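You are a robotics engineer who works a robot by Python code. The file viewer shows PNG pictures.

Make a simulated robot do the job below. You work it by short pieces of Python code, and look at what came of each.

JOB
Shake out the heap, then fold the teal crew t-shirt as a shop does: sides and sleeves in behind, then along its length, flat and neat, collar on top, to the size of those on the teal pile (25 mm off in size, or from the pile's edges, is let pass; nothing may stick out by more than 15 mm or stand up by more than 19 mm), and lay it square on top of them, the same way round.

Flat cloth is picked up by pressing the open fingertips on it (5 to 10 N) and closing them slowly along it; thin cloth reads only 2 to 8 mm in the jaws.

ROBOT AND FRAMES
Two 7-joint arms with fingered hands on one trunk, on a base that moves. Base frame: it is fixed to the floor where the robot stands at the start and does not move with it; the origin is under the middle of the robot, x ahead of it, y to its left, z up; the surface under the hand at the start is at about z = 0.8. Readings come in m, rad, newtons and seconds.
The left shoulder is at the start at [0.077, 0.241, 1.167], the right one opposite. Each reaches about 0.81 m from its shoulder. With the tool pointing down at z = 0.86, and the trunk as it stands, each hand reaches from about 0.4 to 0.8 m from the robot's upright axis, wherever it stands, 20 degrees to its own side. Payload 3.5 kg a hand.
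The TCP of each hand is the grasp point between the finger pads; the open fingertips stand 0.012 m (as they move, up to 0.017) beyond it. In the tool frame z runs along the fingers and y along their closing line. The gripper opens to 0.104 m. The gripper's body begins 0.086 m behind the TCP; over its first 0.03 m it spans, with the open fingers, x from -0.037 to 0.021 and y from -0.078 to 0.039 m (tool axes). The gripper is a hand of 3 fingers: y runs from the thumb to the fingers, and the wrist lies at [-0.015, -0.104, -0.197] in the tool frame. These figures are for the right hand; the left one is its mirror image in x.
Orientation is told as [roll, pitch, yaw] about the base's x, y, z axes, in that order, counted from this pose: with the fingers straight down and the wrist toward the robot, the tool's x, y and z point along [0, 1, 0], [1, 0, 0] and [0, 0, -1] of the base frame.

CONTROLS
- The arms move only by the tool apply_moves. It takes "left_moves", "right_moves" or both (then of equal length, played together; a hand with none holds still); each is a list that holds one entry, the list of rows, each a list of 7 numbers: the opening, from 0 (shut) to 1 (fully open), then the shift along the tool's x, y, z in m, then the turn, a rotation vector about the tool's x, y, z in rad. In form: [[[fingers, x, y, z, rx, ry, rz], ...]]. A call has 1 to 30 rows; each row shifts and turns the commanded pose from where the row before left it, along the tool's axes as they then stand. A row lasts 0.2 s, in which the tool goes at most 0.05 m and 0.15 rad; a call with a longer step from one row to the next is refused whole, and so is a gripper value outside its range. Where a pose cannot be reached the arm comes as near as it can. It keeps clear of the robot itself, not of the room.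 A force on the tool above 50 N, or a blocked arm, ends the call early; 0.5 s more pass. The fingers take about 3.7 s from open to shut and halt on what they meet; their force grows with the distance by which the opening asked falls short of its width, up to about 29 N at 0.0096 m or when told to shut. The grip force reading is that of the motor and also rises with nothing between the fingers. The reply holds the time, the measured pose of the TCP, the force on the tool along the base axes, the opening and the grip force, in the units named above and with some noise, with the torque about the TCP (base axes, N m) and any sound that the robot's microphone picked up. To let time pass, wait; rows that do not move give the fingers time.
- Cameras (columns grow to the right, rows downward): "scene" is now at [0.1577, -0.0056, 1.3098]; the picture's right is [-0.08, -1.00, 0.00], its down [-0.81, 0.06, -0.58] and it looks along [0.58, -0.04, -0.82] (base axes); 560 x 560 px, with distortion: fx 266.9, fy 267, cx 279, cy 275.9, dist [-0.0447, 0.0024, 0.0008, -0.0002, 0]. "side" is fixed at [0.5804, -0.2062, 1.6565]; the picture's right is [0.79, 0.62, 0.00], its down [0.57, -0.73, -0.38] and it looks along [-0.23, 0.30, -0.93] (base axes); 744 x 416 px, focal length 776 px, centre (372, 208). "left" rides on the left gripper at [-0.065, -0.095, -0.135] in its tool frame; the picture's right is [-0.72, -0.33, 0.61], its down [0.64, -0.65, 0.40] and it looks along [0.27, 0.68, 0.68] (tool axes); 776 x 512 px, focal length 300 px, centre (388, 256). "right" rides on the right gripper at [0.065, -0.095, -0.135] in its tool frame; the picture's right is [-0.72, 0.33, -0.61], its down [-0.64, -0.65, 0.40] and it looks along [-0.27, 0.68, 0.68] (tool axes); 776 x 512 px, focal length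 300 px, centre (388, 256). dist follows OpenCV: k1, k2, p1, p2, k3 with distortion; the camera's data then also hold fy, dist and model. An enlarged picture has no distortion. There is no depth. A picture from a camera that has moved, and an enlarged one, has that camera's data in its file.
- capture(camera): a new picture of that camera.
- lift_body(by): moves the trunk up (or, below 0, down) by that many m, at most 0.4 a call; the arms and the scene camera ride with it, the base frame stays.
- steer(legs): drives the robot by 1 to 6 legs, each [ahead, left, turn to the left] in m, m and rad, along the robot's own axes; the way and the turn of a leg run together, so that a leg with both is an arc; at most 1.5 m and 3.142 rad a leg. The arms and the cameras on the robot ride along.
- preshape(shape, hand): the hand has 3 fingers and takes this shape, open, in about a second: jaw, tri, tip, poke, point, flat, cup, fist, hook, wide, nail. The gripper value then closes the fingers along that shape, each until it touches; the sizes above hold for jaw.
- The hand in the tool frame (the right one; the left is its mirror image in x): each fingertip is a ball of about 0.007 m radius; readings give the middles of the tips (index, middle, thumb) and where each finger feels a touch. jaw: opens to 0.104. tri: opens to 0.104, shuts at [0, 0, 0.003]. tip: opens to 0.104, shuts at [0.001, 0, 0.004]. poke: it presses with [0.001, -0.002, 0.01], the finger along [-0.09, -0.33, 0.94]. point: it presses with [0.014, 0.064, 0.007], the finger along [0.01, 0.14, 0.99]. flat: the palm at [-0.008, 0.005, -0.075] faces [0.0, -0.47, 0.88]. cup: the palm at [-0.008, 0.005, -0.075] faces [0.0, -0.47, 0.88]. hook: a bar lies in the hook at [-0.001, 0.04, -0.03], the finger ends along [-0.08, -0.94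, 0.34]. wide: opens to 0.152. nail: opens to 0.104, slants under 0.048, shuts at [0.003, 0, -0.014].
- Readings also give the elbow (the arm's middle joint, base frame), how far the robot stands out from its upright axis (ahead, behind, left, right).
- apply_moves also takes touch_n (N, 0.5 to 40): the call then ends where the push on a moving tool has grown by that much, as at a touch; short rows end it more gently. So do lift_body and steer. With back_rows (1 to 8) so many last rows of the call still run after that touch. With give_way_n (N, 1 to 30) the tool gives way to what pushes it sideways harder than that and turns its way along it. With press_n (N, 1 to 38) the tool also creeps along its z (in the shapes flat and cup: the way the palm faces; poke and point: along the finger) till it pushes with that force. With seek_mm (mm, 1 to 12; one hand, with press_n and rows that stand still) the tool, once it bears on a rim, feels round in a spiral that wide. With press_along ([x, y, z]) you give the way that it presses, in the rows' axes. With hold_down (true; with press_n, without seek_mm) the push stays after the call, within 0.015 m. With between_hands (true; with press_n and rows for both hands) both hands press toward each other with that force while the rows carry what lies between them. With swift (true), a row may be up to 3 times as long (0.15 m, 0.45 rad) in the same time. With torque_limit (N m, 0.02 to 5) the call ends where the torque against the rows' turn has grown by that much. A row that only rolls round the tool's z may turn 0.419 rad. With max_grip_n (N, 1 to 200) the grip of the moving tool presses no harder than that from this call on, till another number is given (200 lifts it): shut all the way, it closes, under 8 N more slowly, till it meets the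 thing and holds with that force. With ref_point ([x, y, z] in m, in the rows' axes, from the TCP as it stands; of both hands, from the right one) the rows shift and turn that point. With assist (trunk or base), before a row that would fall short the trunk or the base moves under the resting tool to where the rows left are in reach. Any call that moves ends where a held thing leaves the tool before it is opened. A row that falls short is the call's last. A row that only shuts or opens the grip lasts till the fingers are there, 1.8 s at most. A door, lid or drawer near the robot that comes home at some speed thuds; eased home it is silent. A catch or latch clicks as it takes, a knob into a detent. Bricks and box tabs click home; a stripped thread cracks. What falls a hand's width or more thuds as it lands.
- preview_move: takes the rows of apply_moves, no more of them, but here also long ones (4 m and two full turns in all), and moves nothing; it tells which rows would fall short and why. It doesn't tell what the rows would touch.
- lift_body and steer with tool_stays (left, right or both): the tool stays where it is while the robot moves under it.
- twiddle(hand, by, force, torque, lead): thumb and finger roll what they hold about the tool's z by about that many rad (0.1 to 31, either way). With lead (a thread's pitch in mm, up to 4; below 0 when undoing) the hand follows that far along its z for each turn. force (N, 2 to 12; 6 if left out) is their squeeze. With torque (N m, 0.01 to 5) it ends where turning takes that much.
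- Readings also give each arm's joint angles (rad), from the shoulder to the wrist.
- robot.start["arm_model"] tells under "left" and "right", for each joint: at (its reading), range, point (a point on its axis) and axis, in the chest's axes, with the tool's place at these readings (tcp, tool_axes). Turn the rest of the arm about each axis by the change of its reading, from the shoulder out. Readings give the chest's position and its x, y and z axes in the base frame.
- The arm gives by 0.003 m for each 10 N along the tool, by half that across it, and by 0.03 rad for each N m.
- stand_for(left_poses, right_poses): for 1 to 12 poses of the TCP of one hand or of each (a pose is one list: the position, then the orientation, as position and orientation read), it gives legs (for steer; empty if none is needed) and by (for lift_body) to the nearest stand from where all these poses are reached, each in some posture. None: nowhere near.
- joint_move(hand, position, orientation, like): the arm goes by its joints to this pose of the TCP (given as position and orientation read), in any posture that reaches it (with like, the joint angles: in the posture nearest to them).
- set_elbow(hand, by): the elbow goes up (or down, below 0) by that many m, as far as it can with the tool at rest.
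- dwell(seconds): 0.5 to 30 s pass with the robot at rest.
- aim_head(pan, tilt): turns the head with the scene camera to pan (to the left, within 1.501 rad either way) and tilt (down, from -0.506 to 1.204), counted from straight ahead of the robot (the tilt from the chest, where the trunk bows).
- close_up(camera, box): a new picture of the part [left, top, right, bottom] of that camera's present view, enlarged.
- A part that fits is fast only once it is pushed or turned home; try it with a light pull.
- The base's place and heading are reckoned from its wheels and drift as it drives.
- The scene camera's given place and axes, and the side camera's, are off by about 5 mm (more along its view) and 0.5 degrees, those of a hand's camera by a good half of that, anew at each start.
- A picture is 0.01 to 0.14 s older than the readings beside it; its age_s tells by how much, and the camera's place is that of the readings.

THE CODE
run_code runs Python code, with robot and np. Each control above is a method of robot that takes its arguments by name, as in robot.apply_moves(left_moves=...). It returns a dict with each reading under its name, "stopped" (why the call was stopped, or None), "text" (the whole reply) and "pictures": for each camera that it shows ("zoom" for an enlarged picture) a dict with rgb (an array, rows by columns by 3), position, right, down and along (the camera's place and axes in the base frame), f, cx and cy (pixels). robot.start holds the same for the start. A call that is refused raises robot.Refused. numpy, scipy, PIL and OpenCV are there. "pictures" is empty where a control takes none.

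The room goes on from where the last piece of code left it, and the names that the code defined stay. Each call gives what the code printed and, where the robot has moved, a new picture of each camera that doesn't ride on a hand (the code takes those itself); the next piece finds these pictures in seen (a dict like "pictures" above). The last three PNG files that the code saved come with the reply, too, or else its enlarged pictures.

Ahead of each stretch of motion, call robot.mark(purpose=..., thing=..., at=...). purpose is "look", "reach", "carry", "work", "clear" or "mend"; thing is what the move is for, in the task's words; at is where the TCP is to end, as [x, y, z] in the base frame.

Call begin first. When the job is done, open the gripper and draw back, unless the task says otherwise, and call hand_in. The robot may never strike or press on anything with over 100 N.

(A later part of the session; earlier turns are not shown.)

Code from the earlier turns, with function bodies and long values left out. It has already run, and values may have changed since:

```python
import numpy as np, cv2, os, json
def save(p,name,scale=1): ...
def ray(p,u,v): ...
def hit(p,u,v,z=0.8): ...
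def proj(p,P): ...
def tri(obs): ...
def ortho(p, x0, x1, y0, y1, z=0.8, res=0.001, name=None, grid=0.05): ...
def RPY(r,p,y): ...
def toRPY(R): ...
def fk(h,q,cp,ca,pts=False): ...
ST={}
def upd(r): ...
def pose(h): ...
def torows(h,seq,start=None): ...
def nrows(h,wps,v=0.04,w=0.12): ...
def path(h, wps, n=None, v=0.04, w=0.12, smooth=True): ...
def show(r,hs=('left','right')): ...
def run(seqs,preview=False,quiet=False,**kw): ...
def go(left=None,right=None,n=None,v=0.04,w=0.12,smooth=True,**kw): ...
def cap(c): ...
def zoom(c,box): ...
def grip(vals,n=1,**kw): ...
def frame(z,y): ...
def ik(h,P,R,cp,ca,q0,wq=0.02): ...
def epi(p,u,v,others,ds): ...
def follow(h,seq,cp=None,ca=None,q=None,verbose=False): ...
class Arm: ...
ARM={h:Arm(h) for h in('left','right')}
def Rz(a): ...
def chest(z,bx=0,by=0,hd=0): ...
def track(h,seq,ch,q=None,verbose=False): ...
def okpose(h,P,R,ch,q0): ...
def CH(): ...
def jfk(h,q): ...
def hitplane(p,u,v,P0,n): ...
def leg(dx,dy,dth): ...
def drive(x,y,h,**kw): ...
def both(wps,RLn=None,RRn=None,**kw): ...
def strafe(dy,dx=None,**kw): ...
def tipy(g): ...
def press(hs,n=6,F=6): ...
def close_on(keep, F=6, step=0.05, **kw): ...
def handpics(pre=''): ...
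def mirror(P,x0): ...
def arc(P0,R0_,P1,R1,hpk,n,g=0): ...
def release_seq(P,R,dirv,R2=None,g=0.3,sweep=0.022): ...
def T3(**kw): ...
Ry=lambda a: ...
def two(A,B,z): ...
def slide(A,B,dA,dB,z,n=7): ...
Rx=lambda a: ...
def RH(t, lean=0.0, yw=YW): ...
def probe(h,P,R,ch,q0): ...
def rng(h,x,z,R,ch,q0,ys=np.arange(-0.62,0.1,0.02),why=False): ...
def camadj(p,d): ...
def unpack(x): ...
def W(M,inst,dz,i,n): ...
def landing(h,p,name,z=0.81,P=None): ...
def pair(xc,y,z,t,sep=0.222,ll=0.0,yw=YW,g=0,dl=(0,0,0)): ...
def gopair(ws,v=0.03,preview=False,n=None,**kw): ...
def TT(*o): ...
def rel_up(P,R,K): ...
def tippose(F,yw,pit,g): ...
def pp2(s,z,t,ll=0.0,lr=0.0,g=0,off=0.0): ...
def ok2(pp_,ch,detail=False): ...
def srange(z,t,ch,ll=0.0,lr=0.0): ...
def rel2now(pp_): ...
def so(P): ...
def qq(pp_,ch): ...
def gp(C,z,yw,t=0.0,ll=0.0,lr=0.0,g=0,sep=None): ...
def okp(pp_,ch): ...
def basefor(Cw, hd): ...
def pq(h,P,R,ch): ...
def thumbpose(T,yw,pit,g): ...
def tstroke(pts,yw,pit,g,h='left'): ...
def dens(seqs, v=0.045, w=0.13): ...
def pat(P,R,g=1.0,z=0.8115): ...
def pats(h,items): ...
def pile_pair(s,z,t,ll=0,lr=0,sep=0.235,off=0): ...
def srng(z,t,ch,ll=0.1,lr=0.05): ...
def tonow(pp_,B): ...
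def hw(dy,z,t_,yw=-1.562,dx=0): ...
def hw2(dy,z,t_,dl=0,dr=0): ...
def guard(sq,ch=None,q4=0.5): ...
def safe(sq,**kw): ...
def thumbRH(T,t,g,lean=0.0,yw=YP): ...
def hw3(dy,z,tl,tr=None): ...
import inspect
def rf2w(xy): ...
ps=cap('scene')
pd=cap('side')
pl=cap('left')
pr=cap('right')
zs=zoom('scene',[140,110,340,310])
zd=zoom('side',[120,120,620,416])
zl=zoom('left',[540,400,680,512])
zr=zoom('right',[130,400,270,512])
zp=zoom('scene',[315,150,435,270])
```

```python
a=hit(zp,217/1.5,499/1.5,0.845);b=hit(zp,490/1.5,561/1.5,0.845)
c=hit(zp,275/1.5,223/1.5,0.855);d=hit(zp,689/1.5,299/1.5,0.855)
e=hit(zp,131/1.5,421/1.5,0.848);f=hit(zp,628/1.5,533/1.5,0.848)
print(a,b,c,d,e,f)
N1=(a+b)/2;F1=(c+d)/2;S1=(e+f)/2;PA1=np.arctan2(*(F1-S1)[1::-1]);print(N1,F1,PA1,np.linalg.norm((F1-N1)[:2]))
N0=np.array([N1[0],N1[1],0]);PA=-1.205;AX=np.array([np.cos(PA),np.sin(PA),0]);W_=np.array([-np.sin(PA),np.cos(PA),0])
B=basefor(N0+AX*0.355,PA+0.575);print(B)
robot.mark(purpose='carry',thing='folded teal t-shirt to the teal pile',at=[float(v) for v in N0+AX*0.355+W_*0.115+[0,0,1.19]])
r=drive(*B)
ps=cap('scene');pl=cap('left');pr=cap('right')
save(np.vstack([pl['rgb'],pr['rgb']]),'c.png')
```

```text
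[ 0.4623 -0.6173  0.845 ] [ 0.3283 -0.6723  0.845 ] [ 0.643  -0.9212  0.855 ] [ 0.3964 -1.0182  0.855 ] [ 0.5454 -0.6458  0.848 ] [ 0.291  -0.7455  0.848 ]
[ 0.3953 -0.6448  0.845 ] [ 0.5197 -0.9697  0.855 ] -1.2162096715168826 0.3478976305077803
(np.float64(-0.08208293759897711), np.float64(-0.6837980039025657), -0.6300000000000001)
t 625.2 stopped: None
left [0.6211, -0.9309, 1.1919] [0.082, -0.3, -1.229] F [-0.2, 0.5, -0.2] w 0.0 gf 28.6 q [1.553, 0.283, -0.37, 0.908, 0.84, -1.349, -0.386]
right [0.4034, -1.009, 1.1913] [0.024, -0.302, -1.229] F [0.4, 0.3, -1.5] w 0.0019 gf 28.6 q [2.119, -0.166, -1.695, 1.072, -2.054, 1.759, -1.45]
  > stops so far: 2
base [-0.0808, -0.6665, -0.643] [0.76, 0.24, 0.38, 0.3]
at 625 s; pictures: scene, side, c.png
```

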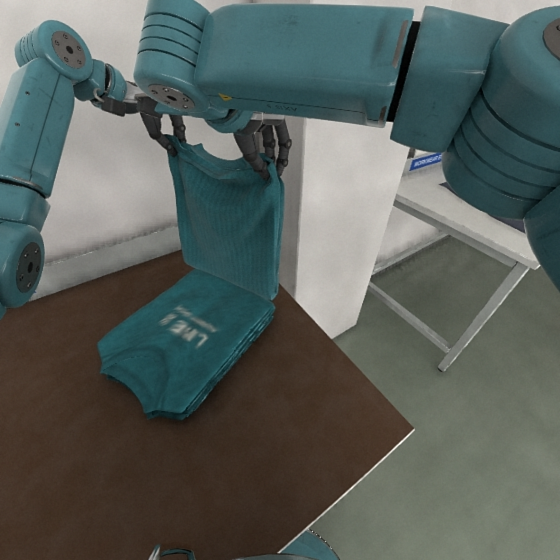

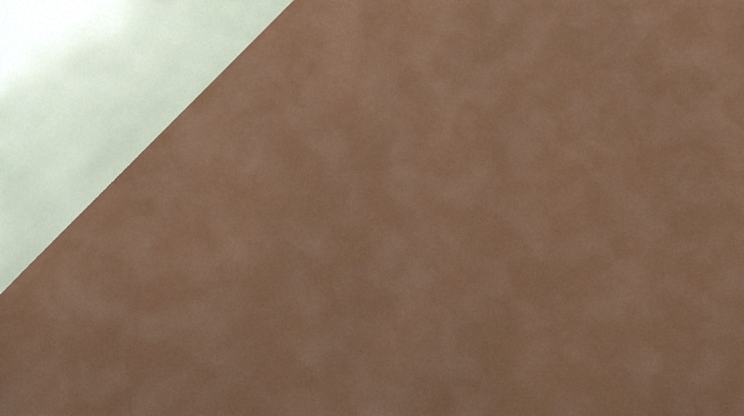

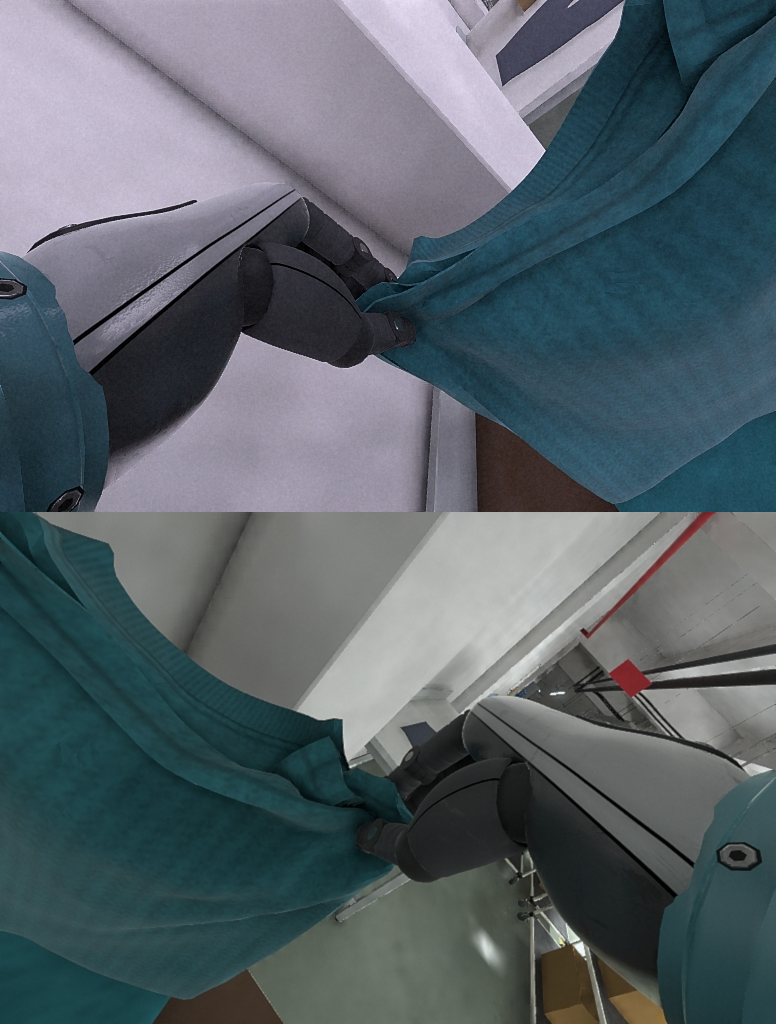

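```python
zp=zoom('scene',[85,225,295,435]);save(zp,'a.png',1.6)
zs=zoom('scene',[140,110,340,310]);save(zs,'b.png',1.6)
ortho(zp,0.25,0.75,-1.1,-0.55,0.85,0.0007,'c.png')
```

```text
at 626 s; pictures: a.png, b.png, c.png
```

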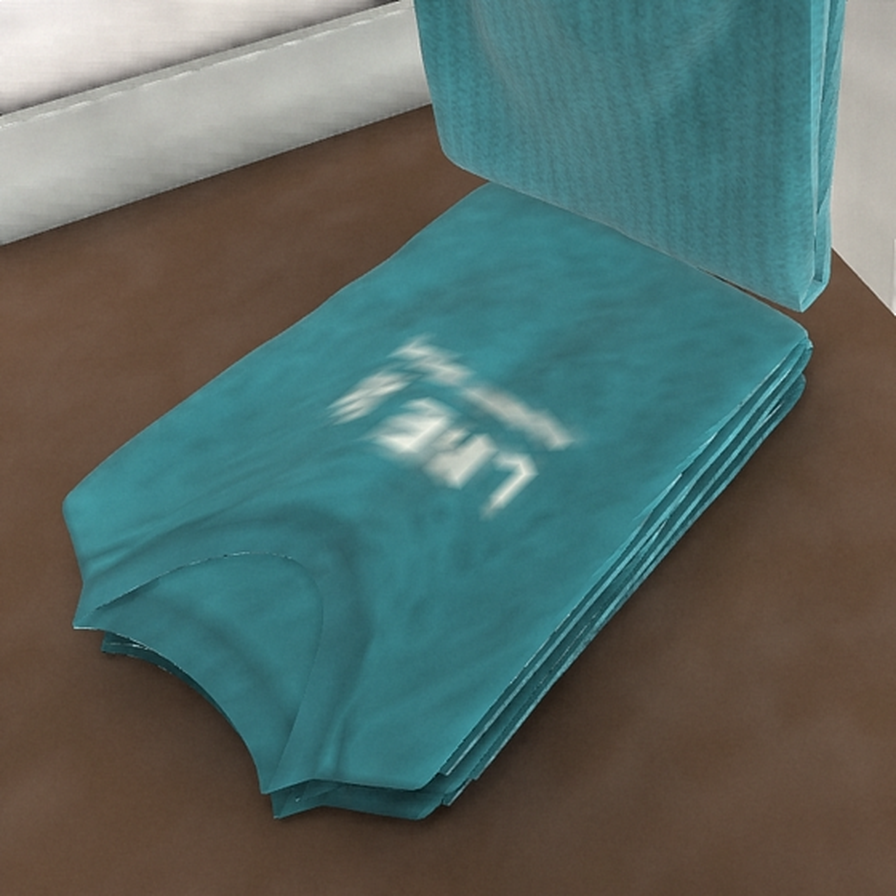

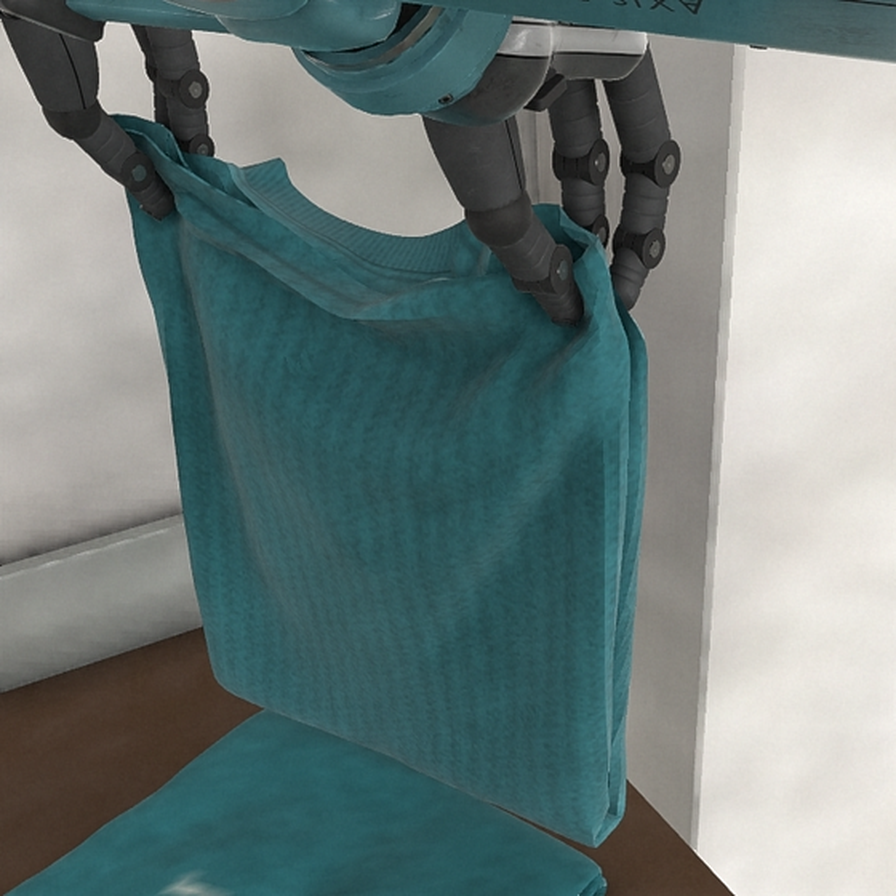

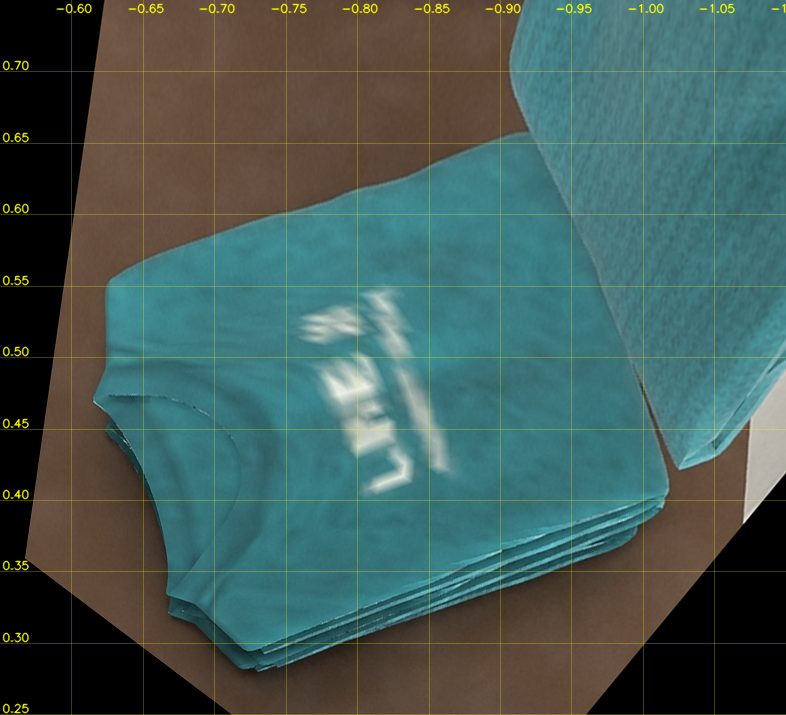

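```python
k=1.6
a=hit(zp,73/k,628/k,0.845);b=hit(zp,261/k,793/k,0.845)
c=hit(zp,492/k,180/k,0.856);d=hit(zp,808/k,333/k,0.856)
e=hit(zp,63/k,500/k,0.851);f=hit(zp,420/k,789/k,0.851)
print(a,b,c,d,e,f)
N1=(a+b)/2;F1=(c+d)/2;S1=(e+f)/2;PA1=np.arctan2(*(F1-S1)[1::-1]);print(N1,F1,PA1,np.linalg.norm((F1-N1)[:2]),np.arctan2(*(d-f)[1::-1]),np.arctan2(*(c-e)[1::-1]))
N0=np.array([N1[0],N1[1],0]);PA=float(PA1);AX=np.array([np.cos(PA),np.sin(PA),0]);W_=np.array([-np.sin(PA),np.cos(PA),0])
for n_,P in zip('abcdef',(a,b,c,d,e,f)):print(n_,so(P))
print('hands',so(pose('left')[0]),so(pose('right')[0]))
zl=zoom('left',[500,380,720,512]);zr=zoom('right',[80,380,300,512]);save(np.vstack([zl['rgb'],zr['rgb']]),'c.png')
pl=cap('left');pr=cap('right')
```

```text
[ 0.4731 -0.6135  0.845 ] [ 0.3376 -0.6651  0.845 ] [ 0.6505 -0.9201  0.856 ] [ 0.4004 -1.0145  0.856 ] [ 0.551  -0.6253  0.851 ] [ 0.2934 -0.7228  0.851 ]
[ 0.4053 -0.6393  0.845 ] [ 0.5255 -0.9673  0.856 ] -1.2322515321004366 0.3493514550296979 -1.2191145846047002 -1.245370975343418
a (-0.0018, 0.0725, 0.845)
b (0.0018, -0.0725, 0.845)
c (0.3463, 0.138, 0.856)
d (0.3523, -0.1292, 0.856)
e (0.0352, 0.1421, 0.851)
f (0.0417, -0.1333, 0.851)
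hands (0.3468, 0.1067, 1.1919) (0.3481, -0.1246, 1.1913)
at 626 s; pictures: c.png
```

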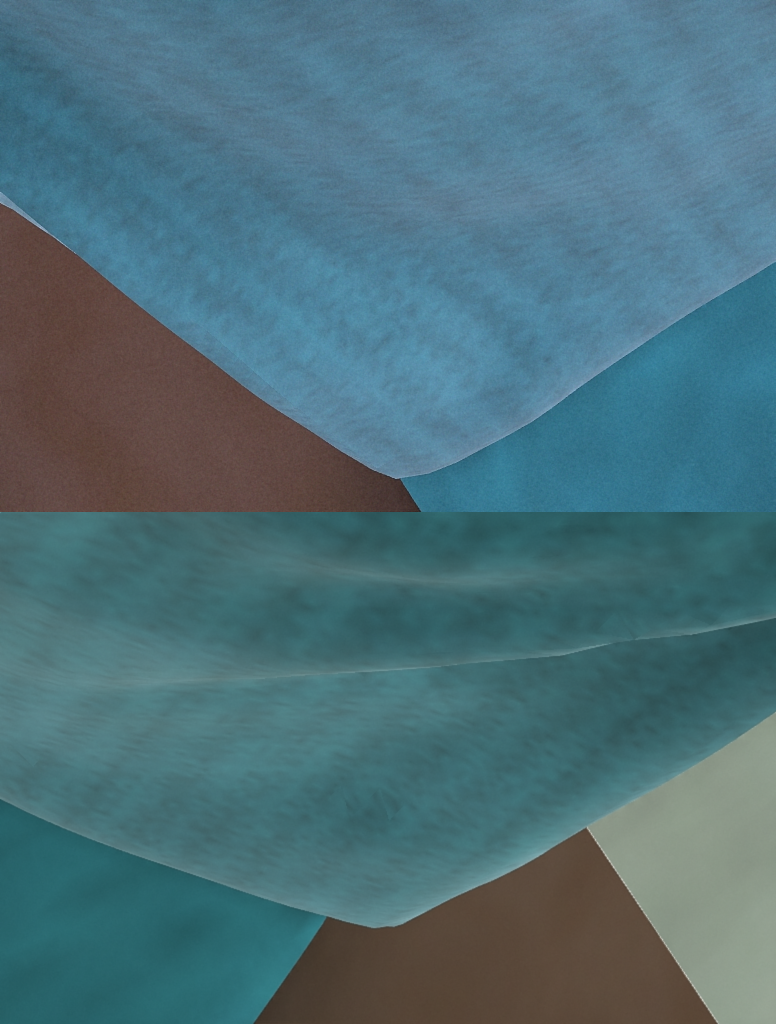

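```python
Pf,ef=TT((zp,1.6,447,160),(zl,1,398,478));Pn,en=TT((zp,1.6,803,311),(zr,1,378,415))
print(so(Pf),ef,so(Pn),en)
print('pile left edge by left cam',so(hit(zl,401,480,0.85)),so(hit(zl,420,510,0.85)))
print('pile right edge by right cam',so(hit(zr,327,404,0.845)),so(hit(zr,255,510,0.845)))
# scene camera check on the thumb tips
for h in('left','right'):
    P,R=pose(h);T=P+R@np.array(ST[h+'_fingertips'][2]);print(h,proj(zs,T)*1.6)
ch=CH()
for z,t in((1.17,0.3),(1.13,0.3),(1.08,0.3),(1.03,0.3),(1.03,0.5),(0.95,0.5),(0.88,0.5)):
    print(z,t,srng(z,t,ch),srng(z,t,chest(1.10,*ST['robot x, y, heading'])))
```

```text
(0.3118, 0.1338, 0.8998) [0.002 0.002] (0.3348, -0.1351, 0.8937) [0.0031 0.0031]
pile left edge by left cam (0.3211, 0.1476, 0.85) (0.314, 0.1474, 0.85)
pile right edge by right cam (0.3431, -0.1268, 0.845) (0.3164, -0.1263, 0.845)
left [150.3432 201.3619]
right [562.5722 306.6417]
1.17 0.3 (0.25, 0.375) (0.3, 0.375)
1.13 0.3 (0.25, 0.375) (0.3, 0.4)
1.08 0.3 (0.25, 0.375) (0.275, 0.425)
1.03 0.3 (0.25, 0.375) (0.25, 0.425)
1.03 0.5 (0.3, 0.4) (0.275, 0.45)
0.95 0.5 (0.325, 0.4) (0.3, 0.475)
0.88 0.5 (0.35, 0.375) (0.325, 0.45)
at 626 s; pictures: none, as the robot has not moved
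```

```python
SEP=0.2315
import itertools,time
def feas(wl,ch,ll=0.08,lr=0.03,off=0.002):
    c,C=ch;res=[]
    for i,h in enumerate(('left','right')):
        q=np.array(ST[h+'_joint angles']);A=ARM[h];we=0;mq=9;mm=9;wx=9
        for j,(s_,z,t) in enumerate(wl):
            P,R,g=pp2(s_,z,t,ll,lr,0,off)[i]
            for _ in range(2 if j==0 else 1): q,e,ps_=A.ik(C.T@(P-c),C.T@R,q)
            we=max(we,e);mq=min(mq,q[3]);mm=min(mm,np.minimum(q-A.lo,A.hi-q).min());wx=min(wx,ps_[5][0])
            if we>0.003: return None
        res.append((round(float(mq),2),round(float(mm),2),round(float(wx),2)))
    return res
wl=[(0.25,1.065,0.45),(0.2,1.02,0.5),(0.15,0.98,0.55),(0.10,0.925,0.7),(0.06,0.88,0.85),(0.01,0.88,0.85)]
x0,y0,h0=ST['robot x, y, heading'];t0=time.time();out=[]
for hd in(-0.643,-0.85,-1.05):
  for cz in(1.21,1.10,1.0):
    for bx in(-0.08,-0.14,-0.2):
      for by in(-0.48,-0.42,-0.36,-0.30,-0.24):
        r_=feas(wl,chest(cz,bx,by,hd))
        if r_: out.append((min(r_[0][0]-0.5,r_[1][0]-0.5,r_[0][1]*2,r_[1][1]*2),hd,cz,bx,by,r_))
print(time.time()-t0)
for o in sorted(out,reverse=True)[:25]:print(o)
```

```text
2.1491219997406006
at 626 s; pictures: none, as the robot has not moved
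```

```python
def rng(z,t,ch,ll=0.08,lr=0.03):
    out=[]
    for i,h in enumerate(('left','right')):
        ss=[]
        for s_ in np.arange(0.1,0.7,0.025):
            P,R,g=pp2(s_,z,t,ll,lr,0,0.002)[i]
            q,e,w,m=probe(h,P,R,ch,ST[h+'_joint angles'])
            if e<0.002 and q[3]>0.55 and m>0.04: ss.append(round(float(s_),3))
        out.append((min(ss),max(ss)) if ss else None)
    return out
for cz in(1.21,1.10,1.0):
    ch=chest(cz,x0,y0,h0)
    for z,t in((1.065,0.45),(0.98,0.55),(0.925,0.7),(0.88,0.5),(0.88,0.7),(0.88,0.85)):
        print(cz,z,t,rng(z,t,ch))
P,R,g=pp2(0.3,0.88,0.85,0.08,0.03)[1];print(probe('right',P,R,chest(1.1,x0,y0,h0),ST['right_joint angles']))
P,R,g=pp2(0.3,0.88,0.85,0.08,0.03)[0];print(probe('left',P,R,chest(1.1,x0,y0,h0),ST['left_joint angles']))
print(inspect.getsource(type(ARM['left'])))
```

```text
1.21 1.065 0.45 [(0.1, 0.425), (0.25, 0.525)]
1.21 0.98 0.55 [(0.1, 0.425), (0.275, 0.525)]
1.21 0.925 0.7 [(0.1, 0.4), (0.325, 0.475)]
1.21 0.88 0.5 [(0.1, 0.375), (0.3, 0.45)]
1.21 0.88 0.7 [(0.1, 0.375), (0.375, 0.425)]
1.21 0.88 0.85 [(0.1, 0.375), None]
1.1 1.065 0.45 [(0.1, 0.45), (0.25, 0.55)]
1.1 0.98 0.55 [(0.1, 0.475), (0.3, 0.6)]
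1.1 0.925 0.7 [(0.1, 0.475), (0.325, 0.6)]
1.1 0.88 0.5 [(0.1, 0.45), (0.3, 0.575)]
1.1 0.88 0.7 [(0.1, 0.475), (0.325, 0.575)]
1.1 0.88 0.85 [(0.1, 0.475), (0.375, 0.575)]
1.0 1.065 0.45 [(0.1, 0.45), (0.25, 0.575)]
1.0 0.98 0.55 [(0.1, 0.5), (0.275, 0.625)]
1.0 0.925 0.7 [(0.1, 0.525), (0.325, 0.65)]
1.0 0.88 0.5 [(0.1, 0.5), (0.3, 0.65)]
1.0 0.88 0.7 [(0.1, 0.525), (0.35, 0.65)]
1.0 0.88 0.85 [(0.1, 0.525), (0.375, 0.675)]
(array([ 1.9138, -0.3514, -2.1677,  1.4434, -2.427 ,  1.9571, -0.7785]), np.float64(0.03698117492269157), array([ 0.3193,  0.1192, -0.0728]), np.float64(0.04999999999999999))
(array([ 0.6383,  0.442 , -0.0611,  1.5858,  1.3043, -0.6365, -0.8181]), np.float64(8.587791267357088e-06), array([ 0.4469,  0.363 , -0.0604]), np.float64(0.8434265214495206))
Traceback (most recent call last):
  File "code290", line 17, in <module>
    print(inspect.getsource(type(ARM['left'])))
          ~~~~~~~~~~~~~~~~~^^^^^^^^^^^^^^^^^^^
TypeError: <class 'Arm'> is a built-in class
at 626 s; pictures: none, as the robot has not moved
```

```python
def search(wl,hds,czs,bxs,bys,ll=0.08,lr=0.03,top=15):
    out=[]
    for hd in hds:
      for cz in czs:
        for bx in bxs:
          for by in bys:
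            r_=feas(wl,chest(cz,bx,by,hd),ll,lr)
            if r_: out.append((round(min(r_[0][0]-0.5,r_[1][0]-0.5,r_[0][1]*2,r_[1][1]*2),2),hd,cz,bx,by,r_))
    for o in sorted(out,reverse=True)[:top]:print(o)
    print('--',len(out))
wl=[(0.25,1.065,0.35),(0.2,1.02,0.45),(0.15,0.98,0.55),(0.10,0.925,0.7),(0.06,0.88,0.8),(0.01,0.88,0.8)]
search(wl,(-0.8,-0.643,-0.5,-0.35,-0.2,0),(1.21,1.10,1.0),(-0.08,-0.14,-0.2),(-0.6,-0.54,-0.48,-0.42,-0.36,-0.30,-0.24))
wl2=[(0.17,0.995,0.5),(0.10,0.925,0.7),(0.06,0.88,0.8),(0.01,0.88,0.8)]
search(wl2,(-0.8,-0.643,-0.5,-0.35,-0.2,0),(1.10,1.0),(-0.08,-0.14,-0.2),(-0.6,-0.54,-0.48,-0.42,-0.36,-0.30,-0.24))
```

```text
-- 0
(0.24, -0.8, 1.1, -0.08, -0.24, [(0.81, 0.47, 0.43), (1.35, 0.12, 0.33)])
(0.22, -0.8, 1.0, -0.08, -0.24, [(1.02, 0.46, 0.36), (1.45, 0.11, 0.26)])
(0.18, -0.643, 1.0, -0.08, -0.3, [(1.06, 0.43, 0.36), (1.76, 0.09, 0.23)])
(0.16, -0.5, 1.0, -0.08, -0.3, [(0.67, 0.2, 0.39), (1.94, 0.08, 0.23)])
(0.14, -0.35, 1.0, -0.08, -0.36, [(0.72, 0.14, 0.38), (2.14, 0.07, 0.2)])
(0.14, -0.5, 1.0, -0.08, -0.36, [(1.11, 0.37, 0.36), (1.98, 0.07, 0.2)])
(0.14, -0.5, 1.0, -0.14, -0.36, [(0.69, 0.32, 0.41), (1.71, 0.07, 0.25)])
(0.14, -0.643, 1.0, -0.14, -0.3, [(0.64, 0.39, 0.4), (1.47, 0.09, 0.27)])
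(0.14, -0.8, 1.0, -0.08, -0.3, [(1.34, 0.31, 0.32), (1.55, 0.07, 0.22)])
(0.12, -0.643, 1.1, -0.08, -0.3, [(0.88, 0.4, 0.43), (1.69, 0.06, 0.29)])
(0.1, -0.35, 1.0, -0.08, -0.42, [(1.12, 0.31, 0.36), (2.15, 0.05, 0.18)])
(0.1, -0.35, 1.0, -0.14, -0.42, [(0.67, 0.24, 0.42), (1.9, 0.05, 0.24)])
(0.1, -0.5, 1.1, -0.08, -0.36, [(0.95, 0.34, 0.43), (1.93, 0.05, 0.26)])
(0.1, -0.8, 1.1, -0.08, -0.3, [(1.21, 0.58, 0.39), (1.47, 0.05, 0.28)])
(0.1, -0.8, 1.1, -0.14, -0.3, [(0.85, 0.61, 0.43), (1.08, 0.05, 0.32)])
-- 18
at 626 s; pictures: none, as the robot has not moved
```

```python
print(hit(ps,414,429,0.8),hit(ps,280,548,0.8))
wl=[(0.245,1.06,0.5),(0.2,1.02,0.55),(0.15,0.98,0.6),(0.10,0.925,0.68),(0.06,0.88,0.75),(0.03,0.88,0.75)]
for ll,lr in((0.08,0.03),(0.15,0.1),(0.2,0.15)):
    print(ll,lr)
    search(wl,(-1.1,-1.0,-0.9,-0.8,-0.7),(1.12,1.06,1.0),(-0.06,-0.09,-0.12),(-0.4,-0.36,-0.33,-0.30,-0.27,-0.24,-0.2),ll,lr,6)
```

```text
[ 0.0135 -1.0704  0.8   ] [ 0.0388 -0.7592  0.8   ]
0.08 0.03
(0.22, -0.9, 1.0, -0.06, -0.27, [(0.72, 0.3, 0.32), (0.99, 0.16, 0.24)])
(0.2, -0.8, 1.0, -0.06, -0.3, [(0.7, 0.31, 0.32), (1.27, 0.12, 0.23)])
(0.18, -0.9, 1.0, -0.06, -0.3, [(0.96, 0.23, 0.3), (1.08, 0.09, 0.22)])
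(0.18, -1.0, 1.0, -0.06, -0.27, [(0.96, 0.23, 0.29), (0.71, 0.09, 0.23)])
(0.17, -0.7, 1.0, -0.06, -0.33, [(0.67, 0.33, 0.33), (1.49, 0.11, 0.21)])
(0.17, -0.9, 1.06, -0.06, -0.27, [(0.67, 0.44, 0.36), (0.99, 0.14, 0.28)])
-- 46
0.15 0.1
(0.26, -0.9, 1.0, -0.06, -0.27, [(0.76, 0.28, 0.31), (1.07, 0.17, 0.24)])
(0.25, -0.8, 1.0, -0.06, -0.3, [(0.75, 0.29, 0.32), (1.33, 0.13, 0.22)])
(0.24, -0.9, 1.0, -0.06, -0.3, [(1.0, 0.2, 0.29), (1.16, 0.12, 0.22)])
(0.24, -1.0, 1.0, -0.06, -0.27, [(0.99, 0.2, 0.28), (0.82, 0.12, 0.23)])
(0.23, -0.7, 1.0, -0.06, -0.33, [(0.73, 0.3, 0.32), (1.54, 0.12, 0.21)])
(0.22, -0.8, 1.0, -0.06, -0.33, [(0.99, 0.21, 0.3), (1.39, 0.11, 0.2)])
-- 70
0.2 0.15
(0.3, -0.9, 1.0, -0.06, -0.3, [(1.02, 0.18, 0.29), (1.2, 0.15, 0.22)])
(0.3, -1.0, 1.0, -0.06, -0.27, [(1.02, 0.18, 0.28), (0.89, 0.15, 0.23)])
(0.29, -0.9, 1.0, -0.06, -0.27, [(0.79, 0.26, 0.31), (1.12, 0.18, 0.24)])
(0.26, -0.8, 1.0, -0.06, -0.3, [(0.78, 0.27, 0.32), (1.37, 0.13, 0.22)])
(0.25, -0.8, 1.06, -0.06, -0.3, [(0.75, 0.41, 0.36), (1.38, 0.13, 0.26)])
(0.25, -0.9, 1.06, -0.06, -0.27, [(0.75, 0.4, 0.35), (1.11, 0.19, 0.28)])
-- 84
at 626 s; pictures: none, as the robot has not moved
```

```python
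wl=[(0.24,1.055,0.5),(0.2,1.02,0.55),(0.15,0.98,0.6),(0.10,0.925,0.68),(0.06,0.88,0.75),(0.03,0.88,0.75)]
for ll,lr in((0.08,0.03),(0.15,0.1)):
    print(ll,lr)
    search(wl,(-1.1,-1.0,-0.95,-0.9,-0.85,-0.8,-0.75,-0.7),(1.10,),(-0.06,-0.075),(-0.36,-0.34,-0.32,-0.30,-0.28,-0.26,-0.24),ll,lr,8)
# phase A check
wlA=[(0.375,1.18,0.4),(0.36,1.15,0.4),(0.33,1.12,0.4),(0.30,1.10,0.4),(0.27,1.075,0.4),(0.245,1.06,0.4)]
print(feas(wlA,CH(),0.1,0.08))
print(feas(wlA[:-1]+[(0.24,1.055,0.4)],CH(),0.1,0.1))
print(feas([(0.39,1.18,0.45)],CH(),0.1,0.08))
```

```text
0.08 0.03
(0.22, -0.9, 1.1, -0.06, -0.28, [(0.77, 0.54, 0.38), (1.02, 0.11, 0.3)])
(0.22, -0.95, 1.1, -0.06, -0.26, [(0.72, 0.55, 0.38), (0.81, 0.12, 0.31)])
(0.2, -0.85, 1.1, -0.06, -0.3, [(0.81, 0.52, 0.38), (1.19, 0.1, 0.29)])
(0.18, -0.85, 1.1, -0.075, -0.3, [(0.69, 0.51, 0.39), (1.08, 0.09, 0.3)])
(0.16, -0.8, 1.1, -0.06, -0.32, [(0.84, 0.5, 0.38), (1.32, 0.08, 0.27)])
(0.16, -0.8, 1.1, -0.075, -0.32, [(0.73, 0.49, 0.39), (1.23, 0.08, 0.28)])
(0.16, -0.95, 1.1, -0.06, -0.28, [(0.9, 0.49, 0.36), (0.9, 0.08, 0.29)])
(0.15, -0.8, 1.1, -0.06, -0.3, [(0.65, 0.43, 0.39), (1.28, 0.1, 0.29)])
-- 43
0.15 0.1
(0.28, -0.9, 1.1, -0.06, -0.28, [(0.81, 0.51, 0.37), (1.1, 0.14, 0.29)])
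(0.27, -0.95, 1.1, -0.06, -0.26, [(0.77, 0.52, 0.37), (0.9, 0.15, 0.31)])
(0.26, -0.85, 1.1, -0.06, -0.3, [(0.85, 0.5, 0.37), (1.25, 0.13, 0.28)])
(0.24, -0.85, 1.1, -0.075, -0.3, [(0.75, 0.52, 0.38), (1.16, 0.12, 0.29)])
(0.22, -1.0, 1.1, -0.06, -0.26, [(0.89, 0.48, 0.36), (0.76, 0.11, 0.3)])
(0.21, -0.8, 1.1, -0.06, -0.3, [(0.71, 0.44, 0.38), (1.34, 0.11, 0.28)])
(0.2, -0.8, 1.1, -0.075, -0.32, [(0.79, 0.49, 0.38), (1.3, 0.1, 0.28)])
(0.2, -0.9, 1.1, -0.075, -0.28, [(0.7, 0.54, 0.38), (0.99, 0.13, 0.3)])
-- 57
[(0.82, 0.66, 0.45), (1.1, 0.05, 0.31)]
[(0.82, 0.66, 0.45), (1.13, 0.05, 0.3)]
[(0.77, 0.63, 0.55), (1.09, 0.24, 0.41)]
at 626 s; pictures: none, as the robot has not moved
```

```python
print(hit(ps,356,325,0),hit(ps,335,339,0))
OFF=0.003
def lay(wl,n,ll=0.1,lr=0.06,go_=True,off=None,**kw):
    off=OFF if off is None else off
    ws=[pp2(s_,z,t,ll,lr,0,off) for s_,z,t in wl]
    sq={'left':path('left',[w[0] for w in ws],n,0.02,0.08),'right':path('right',[w[1] for w in ws],n,0.02,0.08)}
    if not go_: return guard(dens(sq))
    robot.mark(purpose='carry',thing='folded teal t-shirt onto the teal pile',at=[float(v) for v in ws[-1][0][0]])
    return safe(sq,**kw)
r=lay([(0.39,1.182,0.38),(0.403,1.165,0.42),(0.403,1.142,0.42)],8)
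zp=zoom('scene',[130,150,340,360]);save(zp,'a.png',1.6)
pl=cap('left');pr=cap('right');save(np.vstack([pl['rgb'],pr['rgb']]),'c.png')
```

```text
[ 0.5544 -1.7549  0.    ] [ 0.5619 -1.5745  0.    ]
left rows 8 err 0.0001 min q4 0.61 margin 0.58
right rows 8 err 0.0 min q4 1.02 margin 0.22
t 628.5 stopped: None
left [0.6513, -0.9806, 1.1419] [0.101, -0.422, -1.234] F [-0.2, -0.1, -0.3] w 0.0 gf 29.5 q [1.524, 0.19, -0.34, 0.658, 0.859, -1.031, -0.569]
right [0.4332, -1.0578, 1.1419] [0.056, -0.419, -1.232] F [0.6, 1.2, -0.4] w 0.0019 gf 28.9 q [1.944, -0.136, -1.71, 1.045, -2.33, 1.667, -1.431]
  > left joints allow a turn about the tool's z of: [0.175, -1.222]
  > right joints allow a turn about the tool's z of: [0.349, -1.396]
  > stops so far: 2
at 629 s; pictures: scene, side, a.png, c.png
```

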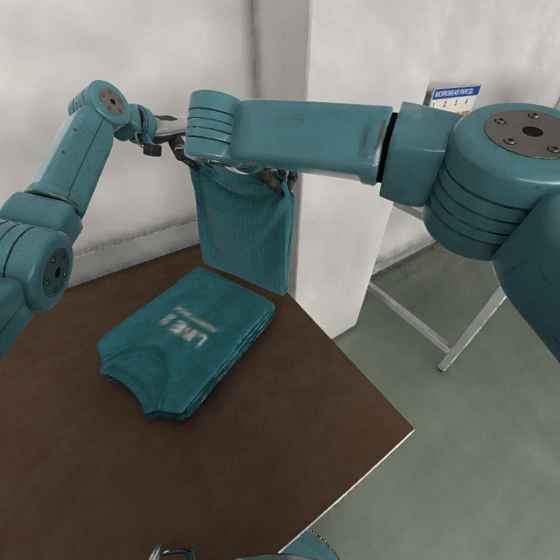

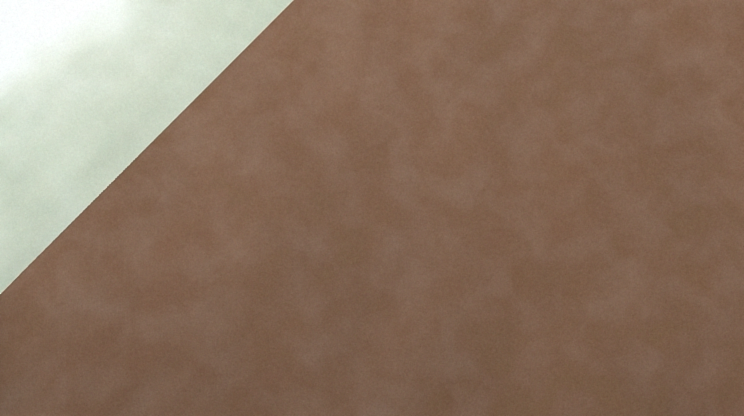

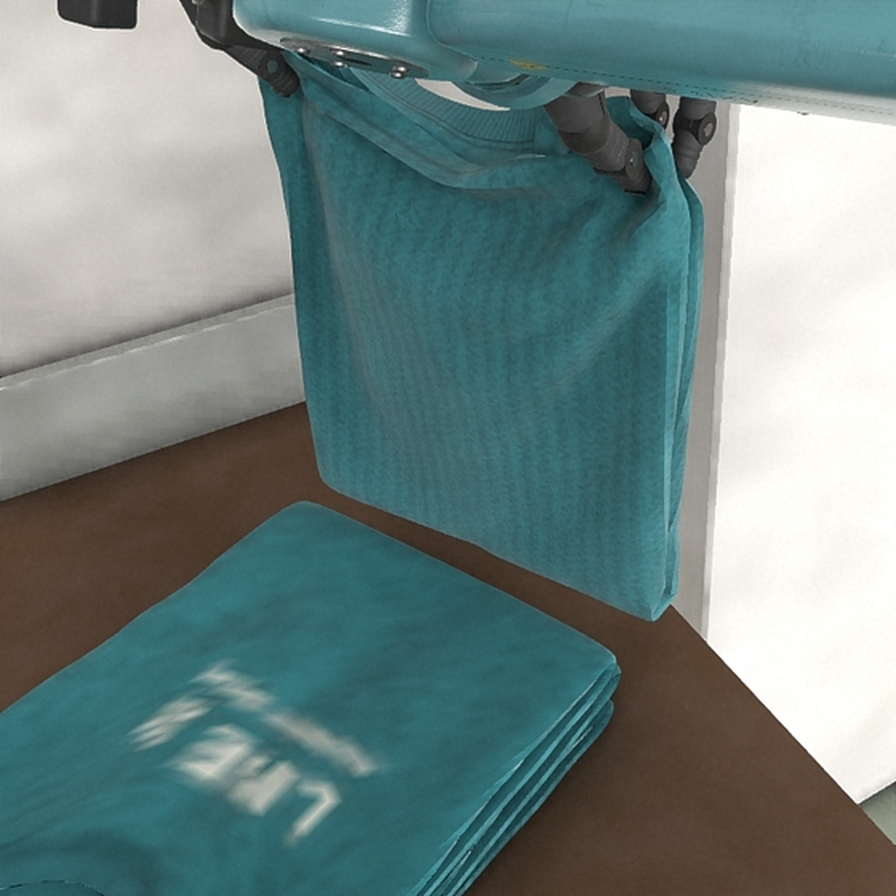

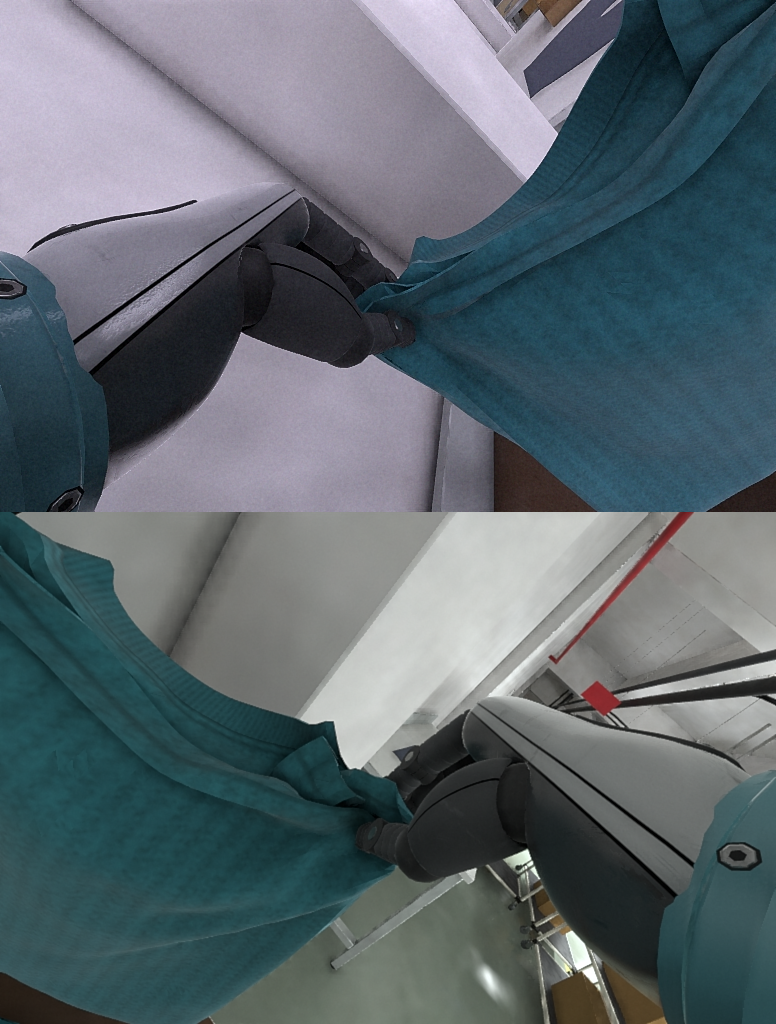

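```python
r=lay([(0.385,1.132,0.42),(0.34,1.13,0.42),(0.30,1.124,0.42),(0.27,1.108,0.42),(0.247,1.086,0.42)],14,0.12,0.09)
zp=zoom('scene',[85,170,315,400]);save(zp,'a.png',1.6)
pl=cap('left');pr=cap('right');save(np.vstack([pl['rgb'],pr['rgb']]),'c.png')
```

```text
left rows 14 err 0.0 min q4 0.79 margin 0.63
right rows 14 err 0.0003 min q4 1.11 margin 0.05
t 632.2 stopped: None
left [0.5985, -0.8329, 1.0856] [0.12, -0.421, -1.229] F [0.0, -0.2, 0.1] w 0.0 gf 29.1 q [0.942, 0.559, -0.171, 1.595, 0.944, -1.257, -0.323]
right [0.3808, -0.909, 1.0859] [0.092, -0.422, -1.229] F [1.0, 0.6, -0.9] w 0.0019 gf 28.7 q [1.869, -0.302, -1.7, 1.354, -2.313, 1.976, -1.059]
  > left joints allow a turn about the tool's z of: [1.396, -1.222]
  > right joints allow a turn about the tool's z of: [0.175, -1.745]
  > stops so far: 2
at 633 s; pictures: scene, side, a.png, c.png
```

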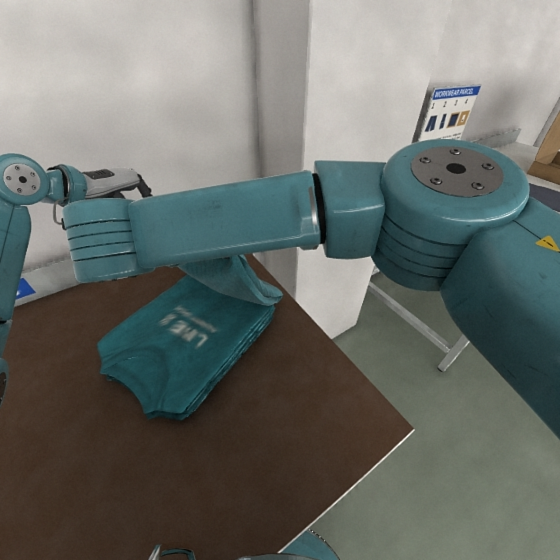

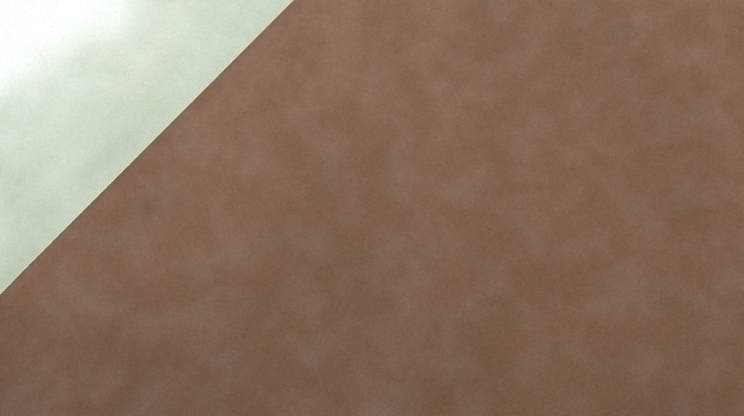

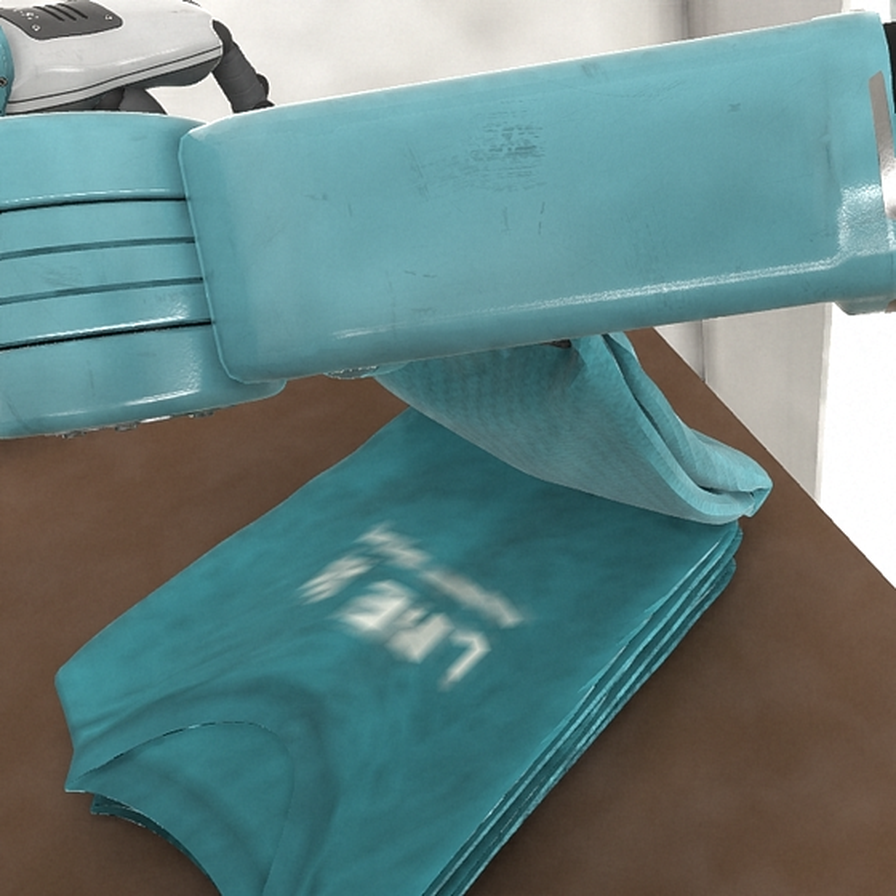

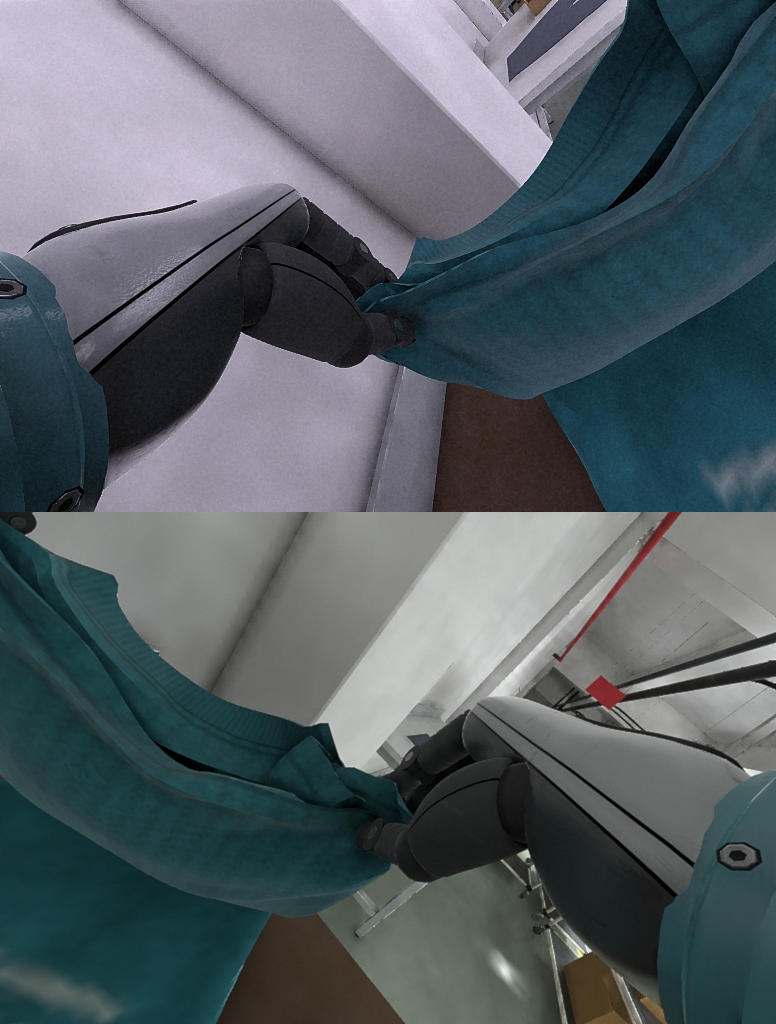

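```python
cur=tuple((*pose(h),0) for h in('left','right'))
x0,y0,h0=ST['robot x, y, heading']
def chain(cur,stands):
    for i,h in enumerate(('left','right')):
        q=np.array(ST[h+'_joint angles']);A=ARM[h];o=[]
        for (cz,bx,by,hd) in stands:
            c,C=chest(cz,bx,by,hd);P,R,g=cur[i]
            for _ in range(2): q,e,ps_=A.ik(C.T@(P-c),C.T@R,q)
            o.append((round(float(e),3),float(q[3].round(2)),round(float(np.minimum(q-A.lo,A.hi-q).min()),2)))
        print(h,o)
for C_ in((-0.07,-0.295,-0.86),(-0.065,-0.31,-0.86)):
    seg=lambda cz:[(cz,x0+(C_[0]-x0)*u,y0+(C_[1]-y0)*u,h0+(C_[2]-h0)*u) for u in np.linspace(0,1,6)]
    print('drive first');chain(cur,seg(1.21)+[(z,*C_) for z in(1.16,1.10)])
    print('lower first');chain(cur,[(z,x0,y0,h0) for z in(1.21,1.16)]+seg(1.10))
print(ST['chest position'],chest(1.21,x0,y0,h0)[0])
```

```text
drive first
left [(0.0, 1.65, 0.75), (0.0, 1.55, 0.8), (0.0, 1.39, 0.8), (0.0, 1.15, 0.7), (0.0, 0.78, 0.57), (0.017, 0.2, 0.16), (0.011, 0.2, 0.16), (0.002, 0.2, 0.16)]
right [(0.0, 1.41, 0.06), (0.0, 1.47, 0.18), (0.0, 1.45, 0.3), (0.0, 1.36, 0.39), (0.0, 1.17, 0.42), (0.0, 0.84, 0.38), (0.0, 0.9, 0.41), (0.0, 0.98, 0.45)]
lower first
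left [(0.0, 1.65, 0.75), (0.0, 1.68, 0.66), (0.0, 1.71, 0.57), (0.0, 1.62, 0.63), (0.0, 1.47, 0.7), (0.0, 1.26, 0.78), (0.0, 0.96, 0.67), (0.002, 0.2, 0.16)]
right [(0.0, 1.41, 0.06), (0.0, 1.41, 0.06), (0.0, 1.41, 0.08), (0.0, 1.49, 0.22), (0.0, 1.49, 0.34), (0.0, 1.41, 0.43), (0.0, 1.26, 0.47), (0.0, 0.98, 0.44)]
drive first
left [(0.0, 1.65, 0.75), (0.0, 1.56, 0.8), (0.0, 1.42, 0.82), (0.0, 1.21, 0.72), (0.0, 0.91, 0.6), (0.004, 0.2, 0.16), (0.0, 0.34, 0.31), (0.0, 0.61, 0.51)]
right [(0.0, 1.41, 0.06), (0.0, 1.47, 0.18), (0.0, 1.46, 0.29), (0.0, 1.39, 0.38), (0.0, 1.23, 0.42), (0.0, 0.95, 0.4), (0.0, 1.0, 0.43), (0.0, 1.07, 0.47)]
lower first
left [(0.0, 1.65, 0.75), (0.0, 1.68, 0.66), (0.0, 1.71, 0.57), (0.0, 1.63, 0.63), (0.0, 1.5, 0.69), (0.0, 1.31, 0.76), (0.0, 1.05, 0.72), (0.0, 0.61, 0.54)]
right [(0.0, 1.41, 0.06), (0.0, 1.41, 0.06), (0.0, 1.41, 0.08), (0.0, 1.49, 0.22), (0.0, 1.5, 0.33), (0.0, 1.44, 0.42), (0.0, 1.3, 0.47), (0.0, 1.07, 0.46)]
[-0.0473, -0.6926, 1.2108] [-0.037  -0.6996  1.21  ]
at 633 s; pictures: none, as the robot has not moved
```

```python
C_=(-0.063,-0.325,-0.86)
chain(cur,[(1.10,*C_)])
print(feas([(0.2,1.03,0.5),(0.15,0.98,0.6),(0.10,0.925,0.68),(0.06,0.88,0.75),(0.03,0.88,0.75)],chest(1.10,*C_),0.12,0.09))
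robot.mark(purpose='carry',thing='folded teal t-shirt onto the teal pile',at=[float(v) for v in cur[0][0]])
r=upd(robot.lift_body(by=-0.11,tool_stays='both'));show(r);print(ST['chest position'])
if not r['stopped']:
    r=drive(*C_,tool_stays='both')
zp=zoom('scene',[140,130,420,410]);save(zp,'a.png',1.6)
pl=cap('left');pr=cap('right');save(np.vstack([pl['rgb'],pr['rgb']]),'c.png')
```

```text
left [(0.0, 0.78, 0.54)]
right [(0.0, 1.13, 0.48)]
[(1.32, 0.45, 0.35), (1.45, 0.05, 0.27)]
t 635.1 stopped: None
left [0.5989, -0.8326, 1.0866] [0.12, -0.421, -1.229] F [-0.5, -0.1, -0.6] w 0.0 gf 29.5 q [1.285, 0.6, -0.169, 1.677, 1.0, -1.515, -0.171]
right [0.3814, -0.9094, 1.0861] [0.094, -0.422, -1.231] F [1.1, 0.6, -1.2] w 0.0019 gf 29.5 q [2.304, -0.295, -1.613, 1.379, -2.021, 2.016, -1.098]
  > stops so far: 2
[-0.0177, -0.7149, 1.1011]
t 642.8 stopped: None
left [0.6038, -0.8375, 1.0856] [0.119, -0.422, -1.23] F [-0.3, -0.4, -0.4] w 0.0 gf 29.2 q [1.716, 0.134, -0.449, 0.721, 0.59, -1.052, -0.162]
right [0.3862, -0.9137, 1.0856] [0.096, -0.424, -1.236] F [0.8, 0.8, -0.5] w 0.0019 gf 29.4 q [2.171, 0.052, -1.766, 1.08, -2.213, 1.33, -1.637]
  > stops so far: 2
base [-0.0636, -0.3261, -0.865] [0.85, 0.24, 0.33, 0.3]
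at 643 s; pictures: scene, side, a.png, c.png
```

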